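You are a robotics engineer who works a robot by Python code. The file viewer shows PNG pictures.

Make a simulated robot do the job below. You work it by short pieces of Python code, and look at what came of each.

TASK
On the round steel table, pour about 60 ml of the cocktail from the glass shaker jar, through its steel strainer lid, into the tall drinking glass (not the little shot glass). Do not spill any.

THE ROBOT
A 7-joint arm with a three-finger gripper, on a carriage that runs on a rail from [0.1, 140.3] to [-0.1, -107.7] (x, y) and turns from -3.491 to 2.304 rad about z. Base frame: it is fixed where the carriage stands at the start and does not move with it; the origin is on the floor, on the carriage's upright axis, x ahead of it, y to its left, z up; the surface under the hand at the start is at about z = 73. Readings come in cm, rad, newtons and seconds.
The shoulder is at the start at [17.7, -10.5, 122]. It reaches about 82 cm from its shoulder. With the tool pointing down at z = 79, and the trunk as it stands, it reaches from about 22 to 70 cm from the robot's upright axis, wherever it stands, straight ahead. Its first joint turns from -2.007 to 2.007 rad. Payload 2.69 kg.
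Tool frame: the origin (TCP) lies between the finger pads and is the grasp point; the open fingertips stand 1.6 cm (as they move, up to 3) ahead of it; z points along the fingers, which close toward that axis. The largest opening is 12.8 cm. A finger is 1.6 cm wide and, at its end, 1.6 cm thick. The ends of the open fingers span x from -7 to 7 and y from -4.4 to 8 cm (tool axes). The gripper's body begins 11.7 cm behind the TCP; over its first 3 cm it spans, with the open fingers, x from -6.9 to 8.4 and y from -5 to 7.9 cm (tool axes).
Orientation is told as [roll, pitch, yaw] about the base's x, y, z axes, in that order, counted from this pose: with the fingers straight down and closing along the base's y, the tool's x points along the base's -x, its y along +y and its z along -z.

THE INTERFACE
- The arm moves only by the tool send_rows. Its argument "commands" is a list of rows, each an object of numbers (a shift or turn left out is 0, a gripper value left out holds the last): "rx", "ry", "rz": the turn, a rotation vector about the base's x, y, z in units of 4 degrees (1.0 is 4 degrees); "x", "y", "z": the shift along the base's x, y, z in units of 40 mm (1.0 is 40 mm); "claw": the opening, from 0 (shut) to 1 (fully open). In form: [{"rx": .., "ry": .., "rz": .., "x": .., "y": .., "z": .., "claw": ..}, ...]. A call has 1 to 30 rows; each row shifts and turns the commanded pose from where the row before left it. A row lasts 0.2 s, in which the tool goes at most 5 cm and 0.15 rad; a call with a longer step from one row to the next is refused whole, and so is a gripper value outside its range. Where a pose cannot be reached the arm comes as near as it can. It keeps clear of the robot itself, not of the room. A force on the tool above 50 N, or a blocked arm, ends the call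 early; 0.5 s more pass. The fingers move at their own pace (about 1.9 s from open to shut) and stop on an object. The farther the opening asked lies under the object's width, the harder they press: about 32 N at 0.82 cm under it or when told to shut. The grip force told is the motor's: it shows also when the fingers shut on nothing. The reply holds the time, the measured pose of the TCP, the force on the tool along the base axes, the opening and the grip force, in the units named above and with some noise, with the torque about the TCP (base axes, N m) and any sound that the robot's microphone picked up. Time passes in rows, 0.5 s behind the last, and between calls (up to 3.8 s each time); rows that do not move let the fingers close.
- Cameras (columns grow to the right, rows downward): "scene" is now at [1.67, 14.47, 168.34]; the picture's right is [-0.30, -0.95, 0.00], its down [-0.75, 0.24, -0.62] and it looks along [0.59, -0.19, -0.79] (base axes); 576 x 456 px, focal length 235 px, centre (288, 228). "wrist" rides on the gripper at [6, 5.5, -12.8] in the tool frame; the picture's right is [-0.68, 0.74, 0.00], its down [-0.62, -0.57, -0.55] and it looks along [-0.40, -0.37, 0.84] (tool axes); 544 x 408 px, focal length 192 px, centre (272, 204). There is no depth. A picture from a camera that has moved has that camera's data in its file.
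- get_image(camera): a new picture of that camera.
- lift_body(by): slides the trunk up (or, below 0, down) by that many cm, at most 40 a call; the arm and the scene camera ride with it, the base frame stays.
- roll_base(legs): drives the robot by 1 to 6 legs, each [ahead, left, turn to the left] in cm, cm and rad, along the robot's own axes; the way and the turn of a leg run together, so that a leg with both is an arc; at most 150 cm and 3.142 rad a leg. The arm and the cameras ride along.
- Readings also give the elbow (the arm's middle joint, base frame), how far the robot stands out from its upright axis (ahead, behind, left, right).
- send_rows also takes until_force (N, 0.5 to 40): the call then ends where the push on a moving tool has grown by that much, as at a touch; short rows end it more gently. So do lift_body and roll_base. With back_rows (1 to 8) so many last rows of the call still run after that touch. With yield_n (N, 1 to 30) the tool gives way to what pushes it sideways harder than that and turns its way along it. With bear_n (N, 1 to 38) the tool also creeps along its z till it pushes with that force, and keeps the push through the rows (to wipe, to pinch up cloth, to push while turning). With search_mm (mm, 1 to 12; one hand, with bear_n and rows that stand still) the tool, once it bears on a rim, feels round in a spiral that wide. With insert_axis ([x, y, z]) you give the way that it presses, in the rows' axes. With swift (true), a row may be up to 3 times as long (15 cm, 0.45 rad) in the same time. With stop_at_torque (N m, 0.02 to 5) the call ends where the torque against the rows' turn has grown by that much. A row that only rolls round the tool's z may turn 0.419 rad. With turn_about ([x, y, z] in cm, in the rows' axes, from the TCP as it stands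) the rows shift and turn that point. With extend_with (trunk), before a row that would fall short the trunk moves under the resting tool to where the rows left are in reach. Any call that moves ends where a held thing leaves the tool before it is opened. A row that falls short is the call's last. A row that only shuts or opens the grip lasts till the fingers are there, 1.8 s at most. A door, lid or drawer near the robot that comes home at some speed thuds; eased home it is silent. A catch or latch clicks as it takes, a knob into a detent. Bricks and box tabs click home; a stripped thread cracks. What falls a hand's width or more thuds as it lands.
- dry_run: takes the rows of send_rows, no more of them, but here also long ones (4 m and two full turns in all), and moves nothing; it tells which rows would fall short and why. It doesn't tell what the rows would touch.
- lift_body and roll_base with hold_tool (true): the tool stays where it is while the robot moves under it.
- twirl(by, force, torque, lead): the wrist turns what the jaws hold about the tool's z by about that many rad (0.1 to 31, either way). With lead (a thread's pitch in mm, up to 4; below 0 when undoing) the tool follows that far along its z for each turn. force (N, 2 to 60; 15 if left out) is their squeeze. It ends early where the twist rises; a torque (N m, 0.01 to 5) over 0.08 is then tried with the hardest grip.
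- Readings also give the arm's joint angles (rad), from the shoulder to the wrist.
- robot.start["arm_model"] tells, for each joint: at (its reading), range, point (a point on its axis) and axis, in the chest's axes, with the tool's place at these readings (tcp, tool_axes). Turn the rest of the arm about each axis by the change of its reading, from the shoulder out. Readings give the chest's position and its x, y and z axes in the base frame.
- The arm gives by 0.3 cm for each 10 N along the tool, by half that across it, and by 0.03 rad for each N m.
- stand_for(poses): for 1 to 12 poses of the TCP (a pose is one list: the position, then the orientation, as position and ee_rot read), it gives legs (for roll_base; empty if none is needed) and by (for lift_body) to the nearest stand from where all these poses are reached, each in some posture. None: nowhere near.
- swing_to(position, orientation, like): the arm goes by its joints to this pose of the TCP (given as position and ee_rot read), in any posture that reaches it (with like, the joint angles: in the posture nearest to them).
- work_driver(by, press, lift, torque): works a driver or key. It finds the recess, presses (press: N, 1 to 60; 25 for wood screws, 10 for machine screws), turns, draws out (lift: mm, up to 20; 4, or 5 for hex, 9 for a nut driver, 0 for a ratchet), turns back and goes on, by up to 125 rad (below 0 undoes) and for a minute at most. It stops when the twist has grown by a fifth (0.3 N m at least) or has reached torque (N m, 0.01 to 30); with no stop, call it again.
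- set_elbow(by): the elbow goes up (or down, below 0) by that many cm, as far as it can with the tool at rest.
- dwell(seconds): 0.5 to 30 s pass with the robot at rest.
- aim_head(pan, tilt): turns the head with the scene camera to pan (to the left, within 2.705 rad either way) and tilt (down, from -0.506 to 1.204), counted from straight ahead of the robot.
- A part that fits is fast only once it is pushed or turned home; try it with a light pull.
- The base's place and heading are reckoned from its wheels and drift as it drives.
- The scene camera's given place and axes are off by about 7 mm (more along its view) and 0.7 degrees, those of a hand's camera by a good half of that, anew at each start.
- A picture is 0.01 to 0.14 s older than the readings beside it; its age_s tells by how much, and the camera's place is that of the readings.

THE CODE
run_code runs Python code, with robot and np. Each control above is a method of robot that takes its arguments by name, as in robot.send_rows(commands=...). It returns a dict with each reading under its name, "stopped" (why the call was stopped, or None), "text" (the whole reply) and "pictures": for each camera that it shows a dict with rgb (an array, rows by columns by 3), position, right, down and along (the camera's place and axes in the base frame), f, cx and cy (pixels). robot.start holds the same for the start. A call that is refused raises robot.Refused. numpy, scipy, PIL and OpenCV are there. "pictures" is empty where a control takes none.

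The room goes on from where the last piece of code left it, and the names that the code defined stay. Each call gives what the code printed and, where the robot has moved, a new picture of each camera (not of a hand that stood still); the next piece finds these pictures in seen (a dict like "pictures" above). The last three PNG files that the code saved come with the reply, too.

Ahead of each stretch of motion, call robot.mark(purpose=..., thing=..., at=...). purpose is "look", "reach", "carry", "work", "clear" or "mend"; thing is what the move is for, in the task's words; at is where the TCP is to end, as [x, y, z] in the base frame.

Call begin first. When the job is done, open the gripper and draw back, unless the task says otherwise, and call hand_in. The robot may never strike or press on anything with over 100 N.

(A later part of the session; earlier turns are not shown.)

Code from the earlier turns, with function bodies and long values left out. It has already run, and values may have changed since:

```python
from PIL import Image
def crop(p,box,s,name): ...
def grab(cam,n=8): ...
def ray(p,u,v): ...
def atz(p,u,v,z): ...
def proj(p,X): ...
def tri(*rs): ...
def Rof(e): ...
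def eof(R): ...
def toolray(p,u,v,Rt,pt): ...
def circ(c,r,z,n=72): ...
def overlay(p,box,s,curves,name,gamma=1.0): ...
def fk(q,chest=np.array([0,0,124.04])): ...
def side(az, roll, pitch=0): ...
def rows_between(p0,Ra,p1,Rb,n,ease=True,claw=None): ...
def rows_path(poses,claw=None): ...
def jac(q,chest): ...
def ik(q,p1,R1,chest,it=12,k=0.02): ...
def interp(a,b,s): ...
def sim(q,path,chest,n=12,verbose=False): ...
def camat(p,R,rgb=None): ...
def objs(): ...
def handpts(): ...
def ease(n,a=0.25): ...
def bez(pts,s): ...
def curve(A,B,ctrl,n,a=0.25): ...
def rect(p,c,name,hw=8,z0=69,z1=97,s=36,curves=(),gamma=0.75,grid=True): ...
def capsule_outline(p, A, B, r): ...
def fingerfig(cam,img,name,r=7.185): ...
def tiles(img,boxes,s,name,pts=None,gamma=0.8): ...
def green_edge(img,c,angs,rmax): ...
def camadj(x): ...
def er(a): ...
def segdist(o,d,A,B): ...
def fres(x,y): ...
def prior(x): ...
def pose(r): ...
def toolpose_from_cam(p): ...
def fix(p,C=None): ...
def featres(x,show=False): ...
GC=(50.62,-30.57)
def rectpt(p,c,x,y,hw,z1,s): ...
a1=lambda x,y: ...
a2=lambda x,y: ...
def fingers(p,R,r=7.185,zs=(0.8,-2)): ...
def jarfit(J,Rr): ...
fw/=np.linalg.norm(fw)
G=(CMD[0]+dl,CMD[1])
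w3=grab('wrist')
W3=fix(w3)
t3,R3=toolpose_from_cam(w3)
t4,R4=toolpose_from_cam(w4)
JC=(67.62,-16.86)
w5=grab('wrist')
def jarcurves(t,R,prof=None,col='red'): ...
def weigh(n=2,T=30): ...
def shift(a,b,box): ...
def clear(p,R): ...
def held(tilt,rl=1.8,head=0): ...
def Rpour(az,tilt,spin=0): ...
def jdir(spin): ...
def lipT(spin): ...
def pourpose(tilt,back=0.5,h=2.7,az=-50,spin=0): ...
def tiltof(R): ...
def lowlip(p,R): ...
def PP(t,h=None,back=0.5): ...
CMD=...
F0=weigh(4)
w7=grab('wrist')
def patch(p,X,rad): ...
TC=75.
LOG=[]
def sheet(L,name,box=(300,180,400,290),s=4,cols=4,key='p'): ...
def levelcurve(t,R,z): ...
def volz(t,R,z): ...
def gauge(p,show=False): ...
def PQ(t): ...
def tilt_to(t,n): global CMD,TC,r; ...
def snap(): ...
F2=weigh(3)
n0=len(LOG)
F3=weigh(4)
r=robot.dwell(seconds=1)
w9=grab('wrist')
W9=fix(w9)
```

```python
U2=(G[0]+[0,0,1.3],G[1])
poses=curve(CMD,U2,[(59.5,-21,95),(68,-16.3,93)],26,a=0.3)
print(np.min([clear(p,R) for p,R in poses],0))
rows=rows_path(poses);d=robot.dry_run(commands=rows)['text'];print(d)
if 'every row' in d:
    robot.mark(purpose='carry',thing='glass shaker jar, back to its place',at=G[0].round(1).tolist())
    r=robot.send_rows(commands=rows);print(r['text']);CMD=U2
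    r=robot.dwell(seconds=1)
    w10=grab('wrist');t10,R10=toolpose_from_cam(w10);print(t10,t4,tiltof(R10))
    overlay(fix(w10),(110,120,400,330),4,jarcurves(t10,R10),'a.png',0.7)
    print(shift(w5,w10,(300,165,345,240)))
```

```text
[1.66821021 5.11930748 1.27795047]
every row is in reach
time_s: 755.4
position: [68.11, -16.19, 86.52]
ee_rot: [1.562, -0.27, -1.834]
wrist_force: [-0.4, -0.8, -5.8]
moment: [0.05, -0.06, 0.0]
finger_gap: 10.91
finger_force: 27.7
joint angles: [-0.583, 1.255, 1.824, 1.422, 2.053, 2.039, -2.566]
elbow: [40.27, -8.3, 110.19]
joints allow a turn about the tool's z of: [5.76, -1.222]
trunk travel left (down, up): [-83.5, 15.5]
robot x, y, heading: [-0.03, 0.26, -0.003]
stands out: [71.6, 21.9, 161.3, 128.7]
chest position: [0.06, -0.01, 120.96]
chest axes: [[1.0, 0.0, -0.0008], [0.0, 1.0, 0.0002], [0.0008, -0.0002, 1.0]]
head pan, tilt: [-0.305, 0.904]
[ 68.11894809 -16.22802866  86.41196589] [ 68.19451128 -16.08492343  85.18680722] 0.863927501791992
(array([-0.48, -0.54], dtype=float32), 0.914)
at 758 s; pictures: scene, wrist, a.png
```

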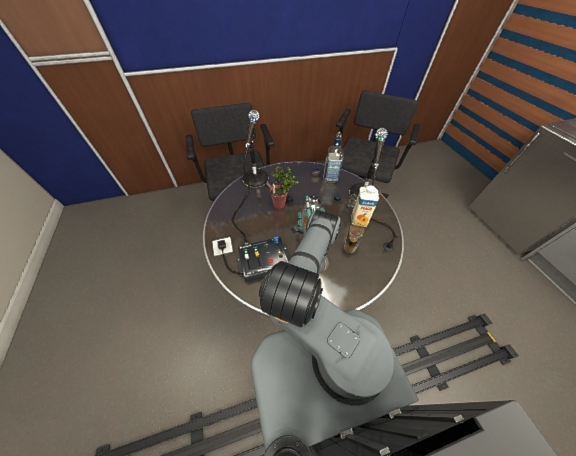

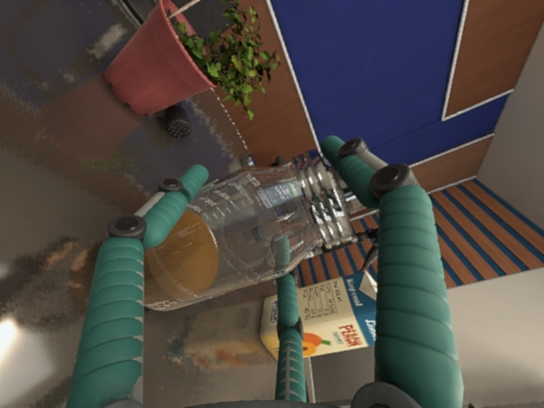

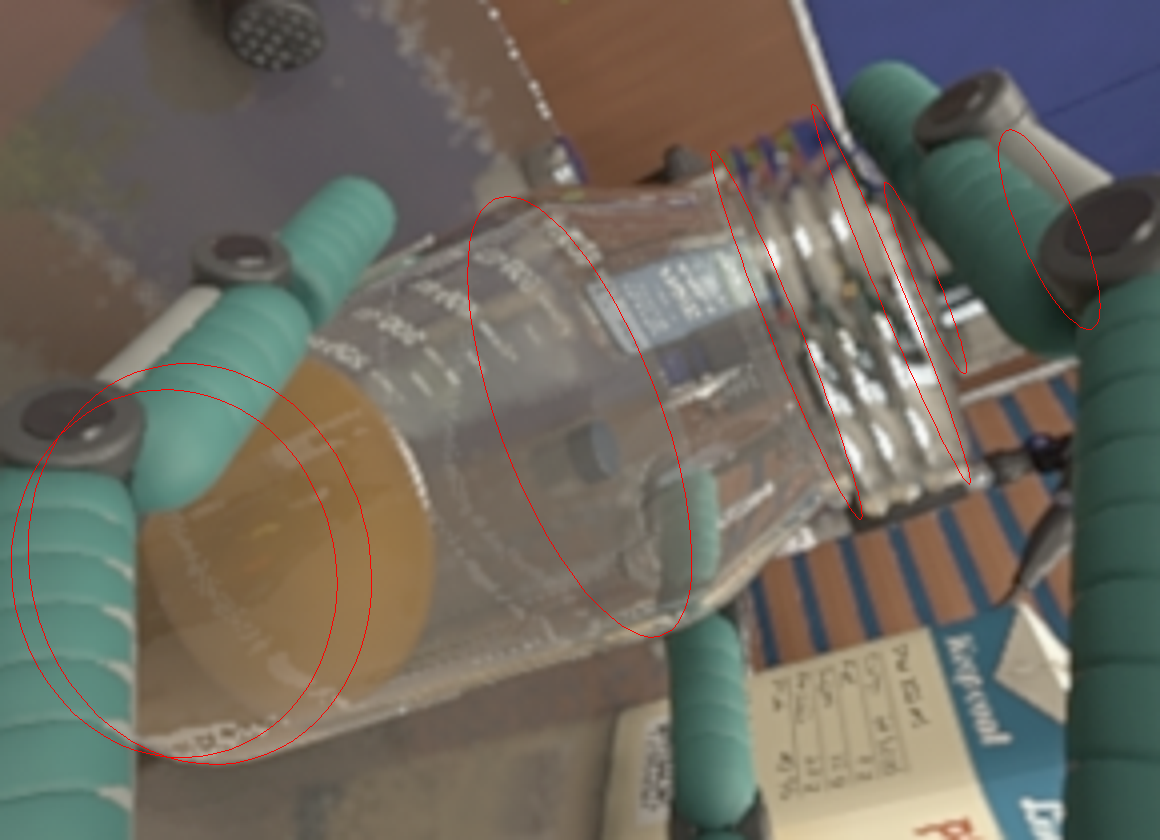

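```python
F4=weigh(4);print('poured g',(F4[2]+6.85)/9.81*1000)
robot.mark(purpose='carry',thing='glass shaker jar, back to its place',at=G[0].round(1).tolist())
rows=[{'z':-0.1},{'z':-0.1},{'z':-0.06},{'z':-0.04},{'z':-0.03},{'z':-0.03},{'z':-0.02}]
r=robot.send_rows(commands=rows,until_force=5);print(r['text'])
r=robot.dwell(seconds=1);print(r['mean force'],r['position'],r['moment'])
```

```text
[[0.0, -0.03, -6.18], [0.0, -0.02, -6.15], [0.01, 0.01, -6.2], [-0.03, 0.02, -6.15]]
poured g 69.31702344546379
time_s: 882.2
position: [67.98, -16.1, 85.25]
ee_rot: [1.572, -0.274, -1.837]
wrist_force: [0.1, 1.3, 2.3]
moment: [-0.12, -0.22, 0.05]
finger_gap: 10.87
finger_force: 28.3
joint angles: [-0.562, 1.229, 1.881, 1.354, 2.058, 2.037, -2.564]
elbow: [39.93, -8.11, 108.69]
joints allow a turn about the tool's z of: [5.76, -1.222]
trunk travel left (down, up): [-82.5, 16.5]
robot x, y, heading: [-0.03, 0.26, -0.003]
stands out: [71.6, 21.8, 161.3, 128.7]
chest position: [-0.03, -0.01, 120.79]
chest axes: [[1.0, 0.0001, 0.0002], [-0.0001, 1.0, -0.0002], [-0.0002, 0.0002, 1.0]]
head pan, tilt: [-0.305, 0.904]
[0.78, 1.19, 2.92] [67.97, -16.1, 85.25] [-0.14, -0.24, 0.06]
at 883 s; pictures: scene, wrist
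```

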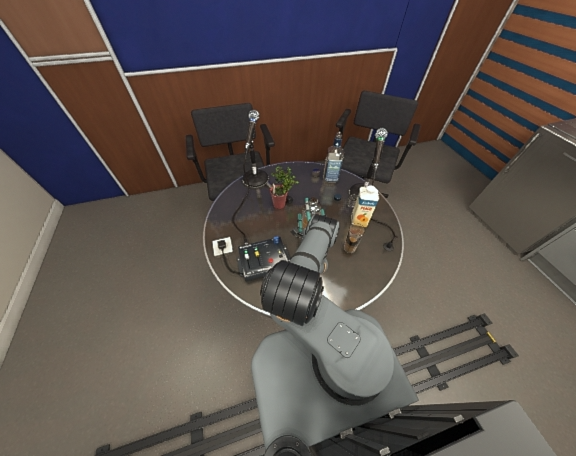

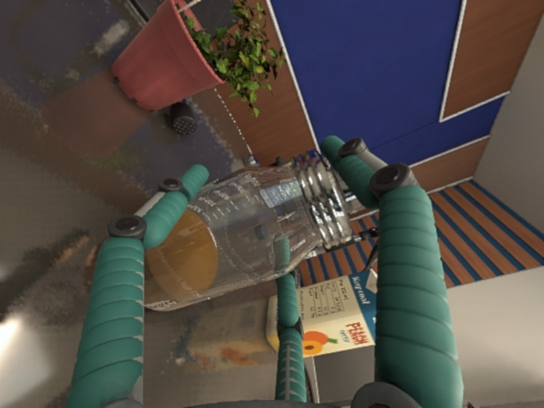

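```python
robot.mark(purpose='clear',thing='glass shaker jar',at=[56,-13.5,92])
r=robot.send_rows(commands=[{'claw':0.9},{'claw':1.0},{}]);print(r['text'])
w11=grab('wrist');W11=fix(w11);t11,R11=toolpose_from_cam(w11);print(t11,t3,eof(R11))
print('jar vs. before grasp px',shift(w3,w11,(300,165,345,240)))
overlay(W11,(110,120,400,330),4,jarfit(JC,4.62),'a.png',0.7);overlay(W3,(110,120,400,330),4,jarfit(JC,4.62),'b.png',0.7)
```

```text
time_s: 884.8
position: [67.93, -16.07, 85.18]
ee_rot: [1.566, -0.269, -1.836]
wrist_force: [-0.3, 0.2, -0.1]
mean force: [0.25, 0.26, 0.17]
moment: [-0.02, 0.03, -0.01]
finger_gap: 12.83
finger_force: 0.0
joint angles: [-0.557, 1.223, 1.881, 1.356, 2.059, 2.032, -2.555]
elbow: [40.17, -8.12, 108.64]
joints allow a turn about the tool's z of: [5.76, -1.222]
trunk travel left (down, up): [-82.5, 16.5]
robot x, y, heading: [-0.03, 0.26, -0.003]
stands out: [71.1, 21.9, 161.3, 128.7]
chest position: [0.0, -0.04, 120.78]
chest axes: [[1.0, 0.0, 0.0], [0.0, 1.0, 0.0], [0.0, 0.0, 1.0]]
head pan, tilt: [-0.305, 0.904]
[ 67.98513425 -16.20085449  84.99747476] [ 68.08622827 -16.08471179  85.09498355] [ 1.56554678 -0.26844253 -1.83614422]
jar vs. before grasp px (array([ 2.97, -0.54], dtype=float32), 0.979)
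at 885 s; pictures: scene, wrist, a.png, b.png
```

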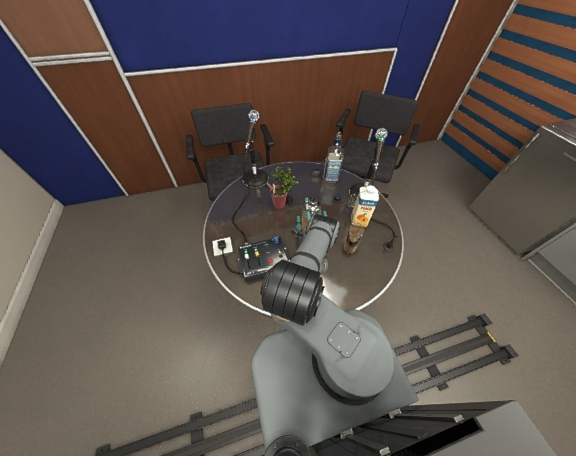

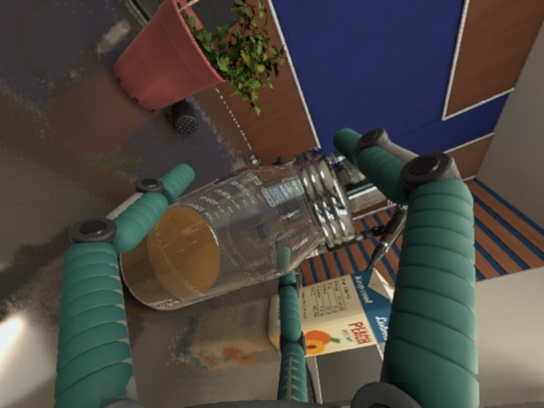

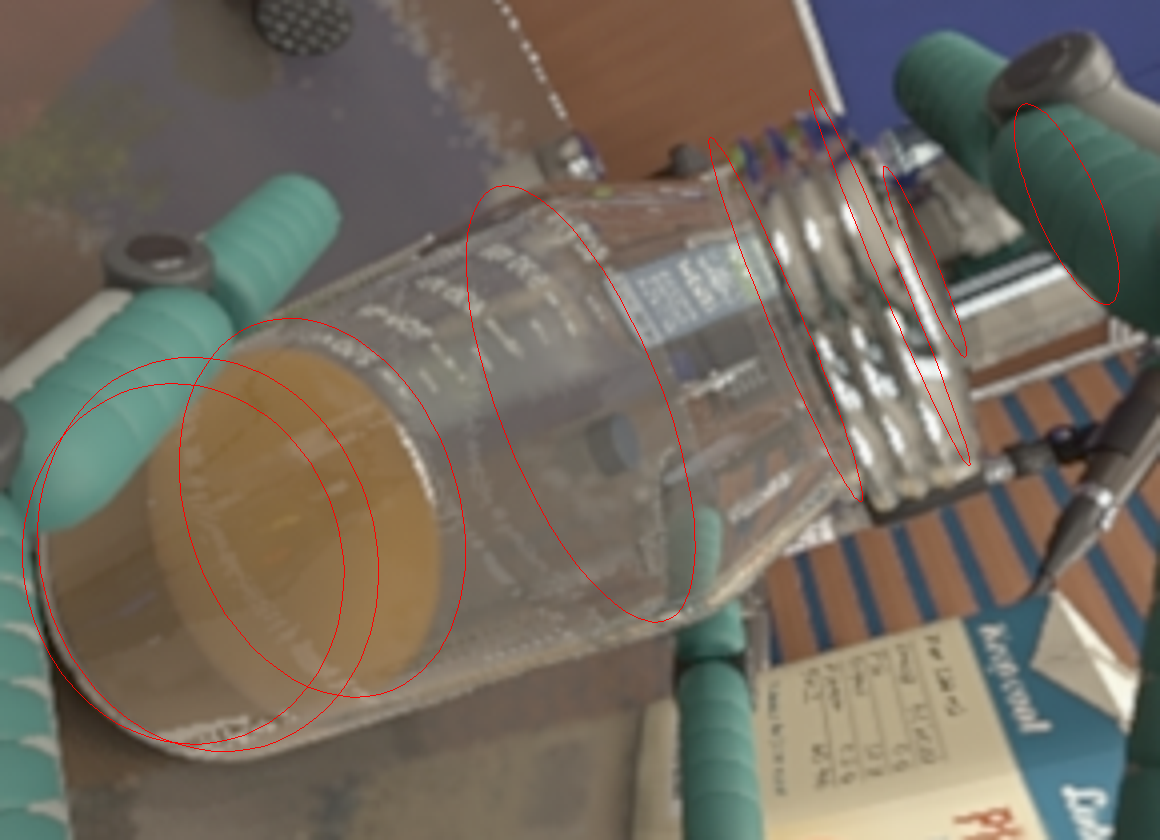

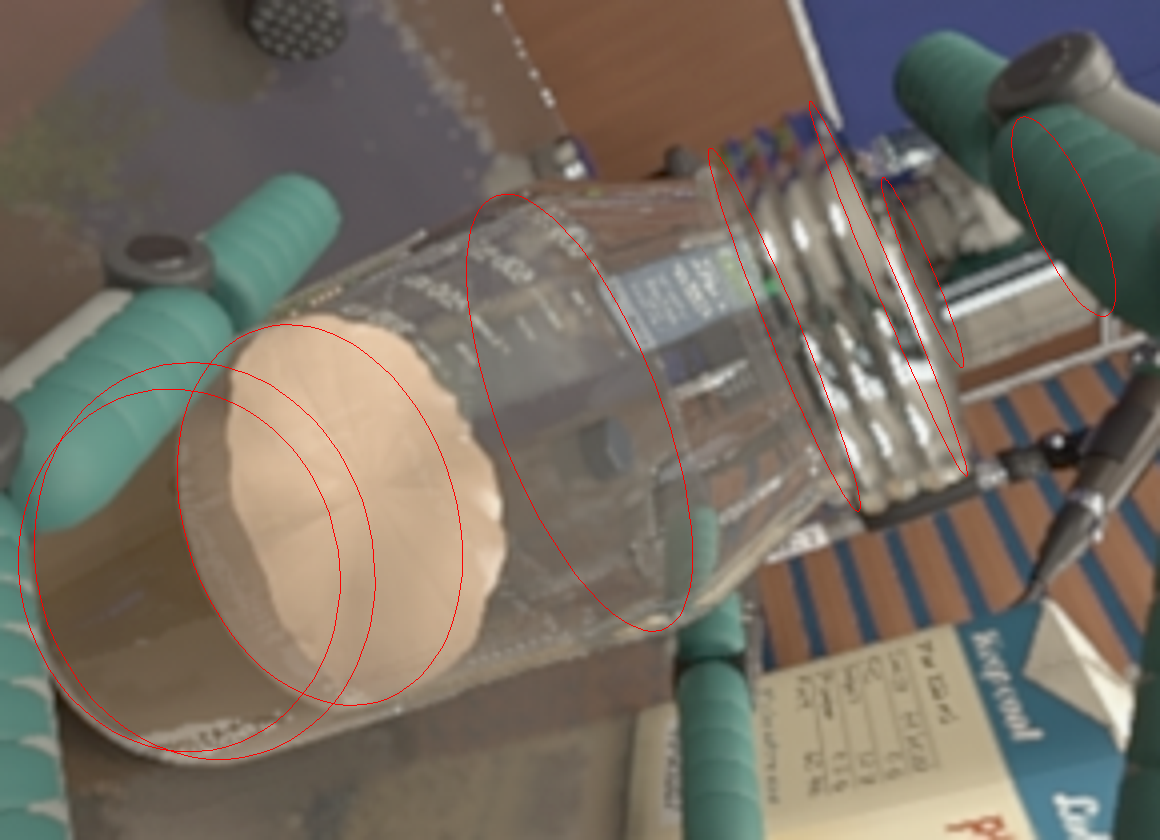

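```python
p0=np.array(r['position']);Rn=CMD[1]
E=(p0-11.5*fw+[0,0,8.5],side(-15,-15,10))
ss=ease(16,0.3);poses=[]
for s in ss:
    p=bez([p0,p0-7*fw+[0,0,0.2],p0-11*fw+[0,0,1.5],E[0]],s);k=np.clip((s-0.3)/0.7,0,1);k=k*k*(3-2*k)
    poses.append((p,interp((p0,Rn),E,k)[1]))
rows=rows_path(poses);d=robot.dry_run(commands=rows)['text'];print(d)
if 'every row' in d:
    robot.mark(purpose='clear',thing='glass shaker jar',at=E[0].round(1).tolist())
    r=robot.send_rows(commands=rows);print(r['text'])
    r=robot.dwell(seconds=1)
    w12=grab('wrist');W12=fix(w12)
    rect(W12,GC,'a.png',hw=6,z0=66,z1=91,s=40,curves=[(circ(GC,a,z),'red') for a,z in [(2.6,73.1),(3.33,88)]],gamma=0.7)
    rect(W12,JC,'b.png',hw=8,z0=66,z1=95,s=32,gamma=0.7)
    Image.fromarray(w12['rgb']).resize((1088,816),Image.BICUBIC).save('c.png')
```

```text
every row is in reach
time_s: 888.5
position: [56.99, -13.02, 93.55]
ee_rot: [1.387, -0.255, -1.788]
wrist_force: [1.0, -0.5, -0.7]
moment: [0.0, 0.02, 0.01]
finger_gap: 12.83
finger_force: 0.1
joint angles: [-0.909, 1.798, 1.457, 2.07, 1.798, 2.11, -2.775]
elbow: [33.93, -10.05, 121.5]
joints allow a turn about the tool's z of: [6.283, -0.698]
trunk travel left (down, up): [-82.5, 16.5]
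robot x, y, heading: [-0.03, 0.26, -0.003]
stands out: [60.5, 21.8, 161.3, 128.7]
chest position: [0.12, 0.1, 121.57]
chest axes: [[1.0, 0.0, 0.0], [0.0, 1.0, 0.0], [0.0, 0.0, 1.0]]
head pan, tilt: [-0.305, 0.904]
at 889 s; pictures: scene, wrist, a.png, b.png, c.png
```

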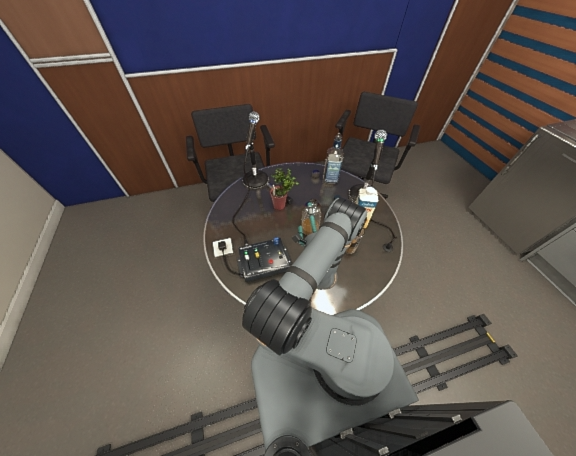

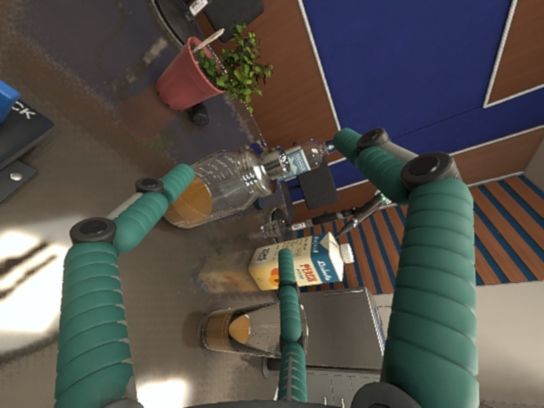

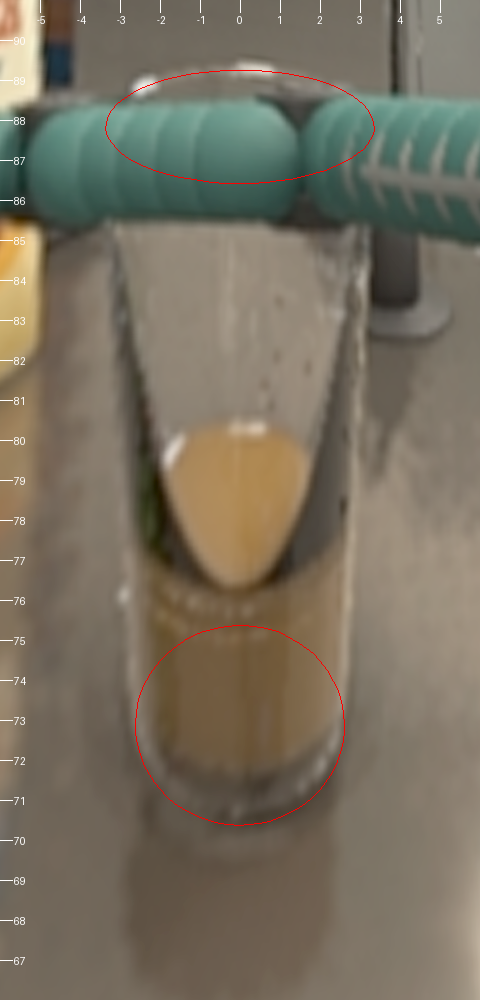

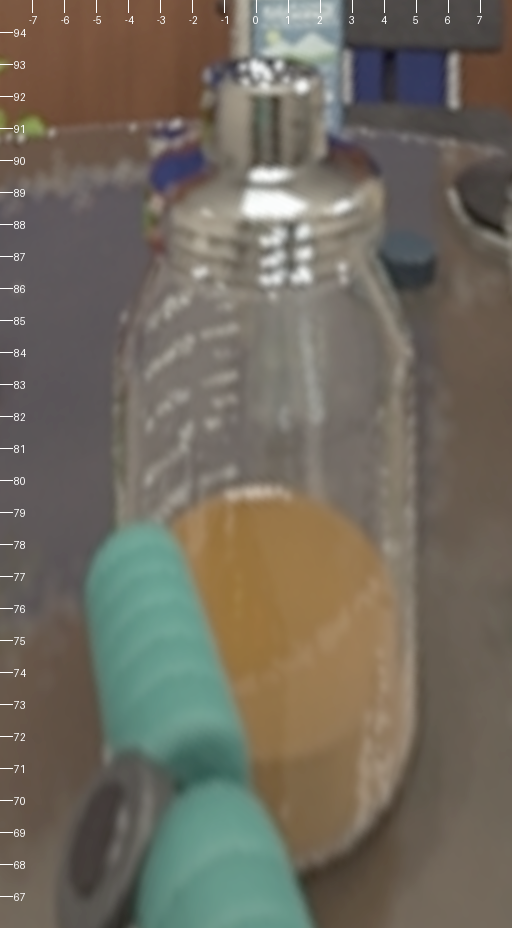

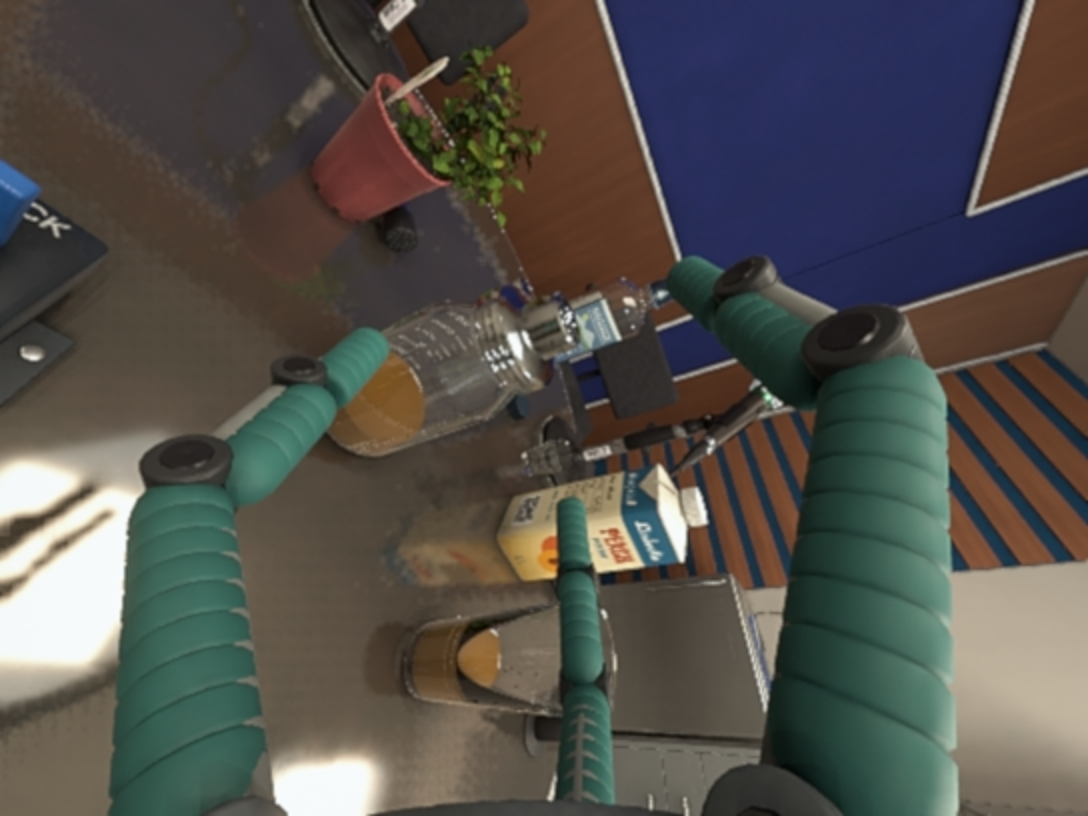

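```python
w12=grab('wrist',12);W12=fix(w12);print(W12['position'])
rect(W12,GC,'a.png',hw=4,z0=69,z1=82,s=75,gamma=0.8)
rect(W12,GC,'b.png',hw=4,z0=69,z1=82,s=75,gamma=0.8,curves=[(circ(GC,2.3,74.3),'red'),(circ(GC,2.5,78.2),'red'),(circ(GC,2.6,73.1),'cyan')])
rect(W12,JC,'c.png',hw=6,z0=66,z1=88,s=45,gamma=0.8,curves=[(circ((67.45,-17.1),4.3,76.4),'red')])
```

```text
[47.45316821 -2.82904095 99.7108084 ]
at 889 s; pictures: a.png, b.png, c.png
```

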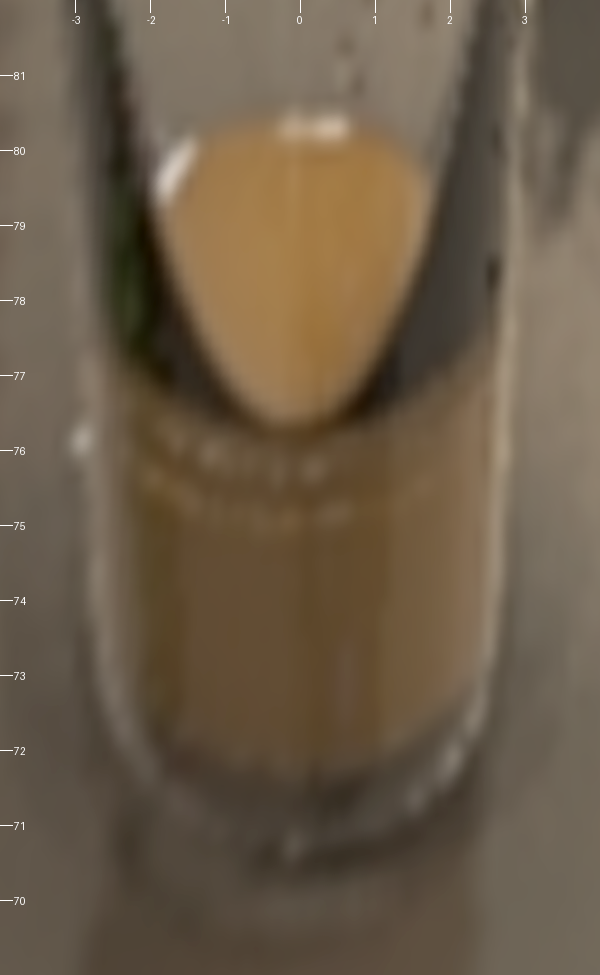

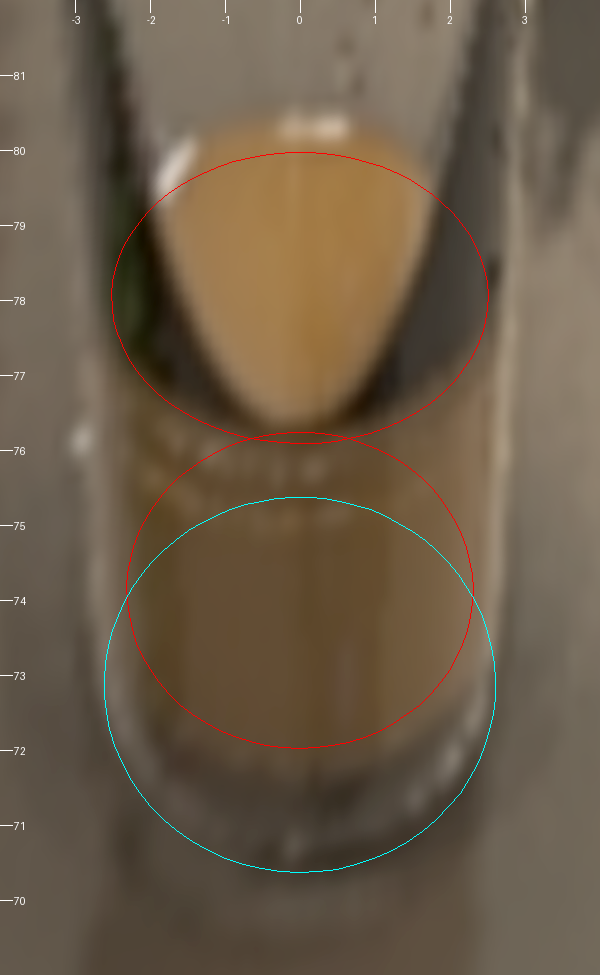

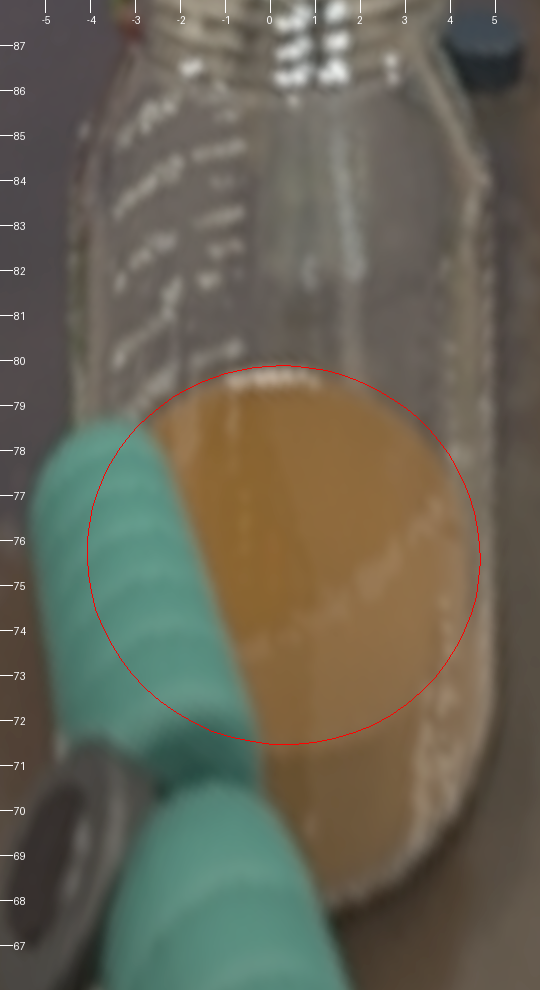

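Request:
hand_in()

```text
Handed in.
```

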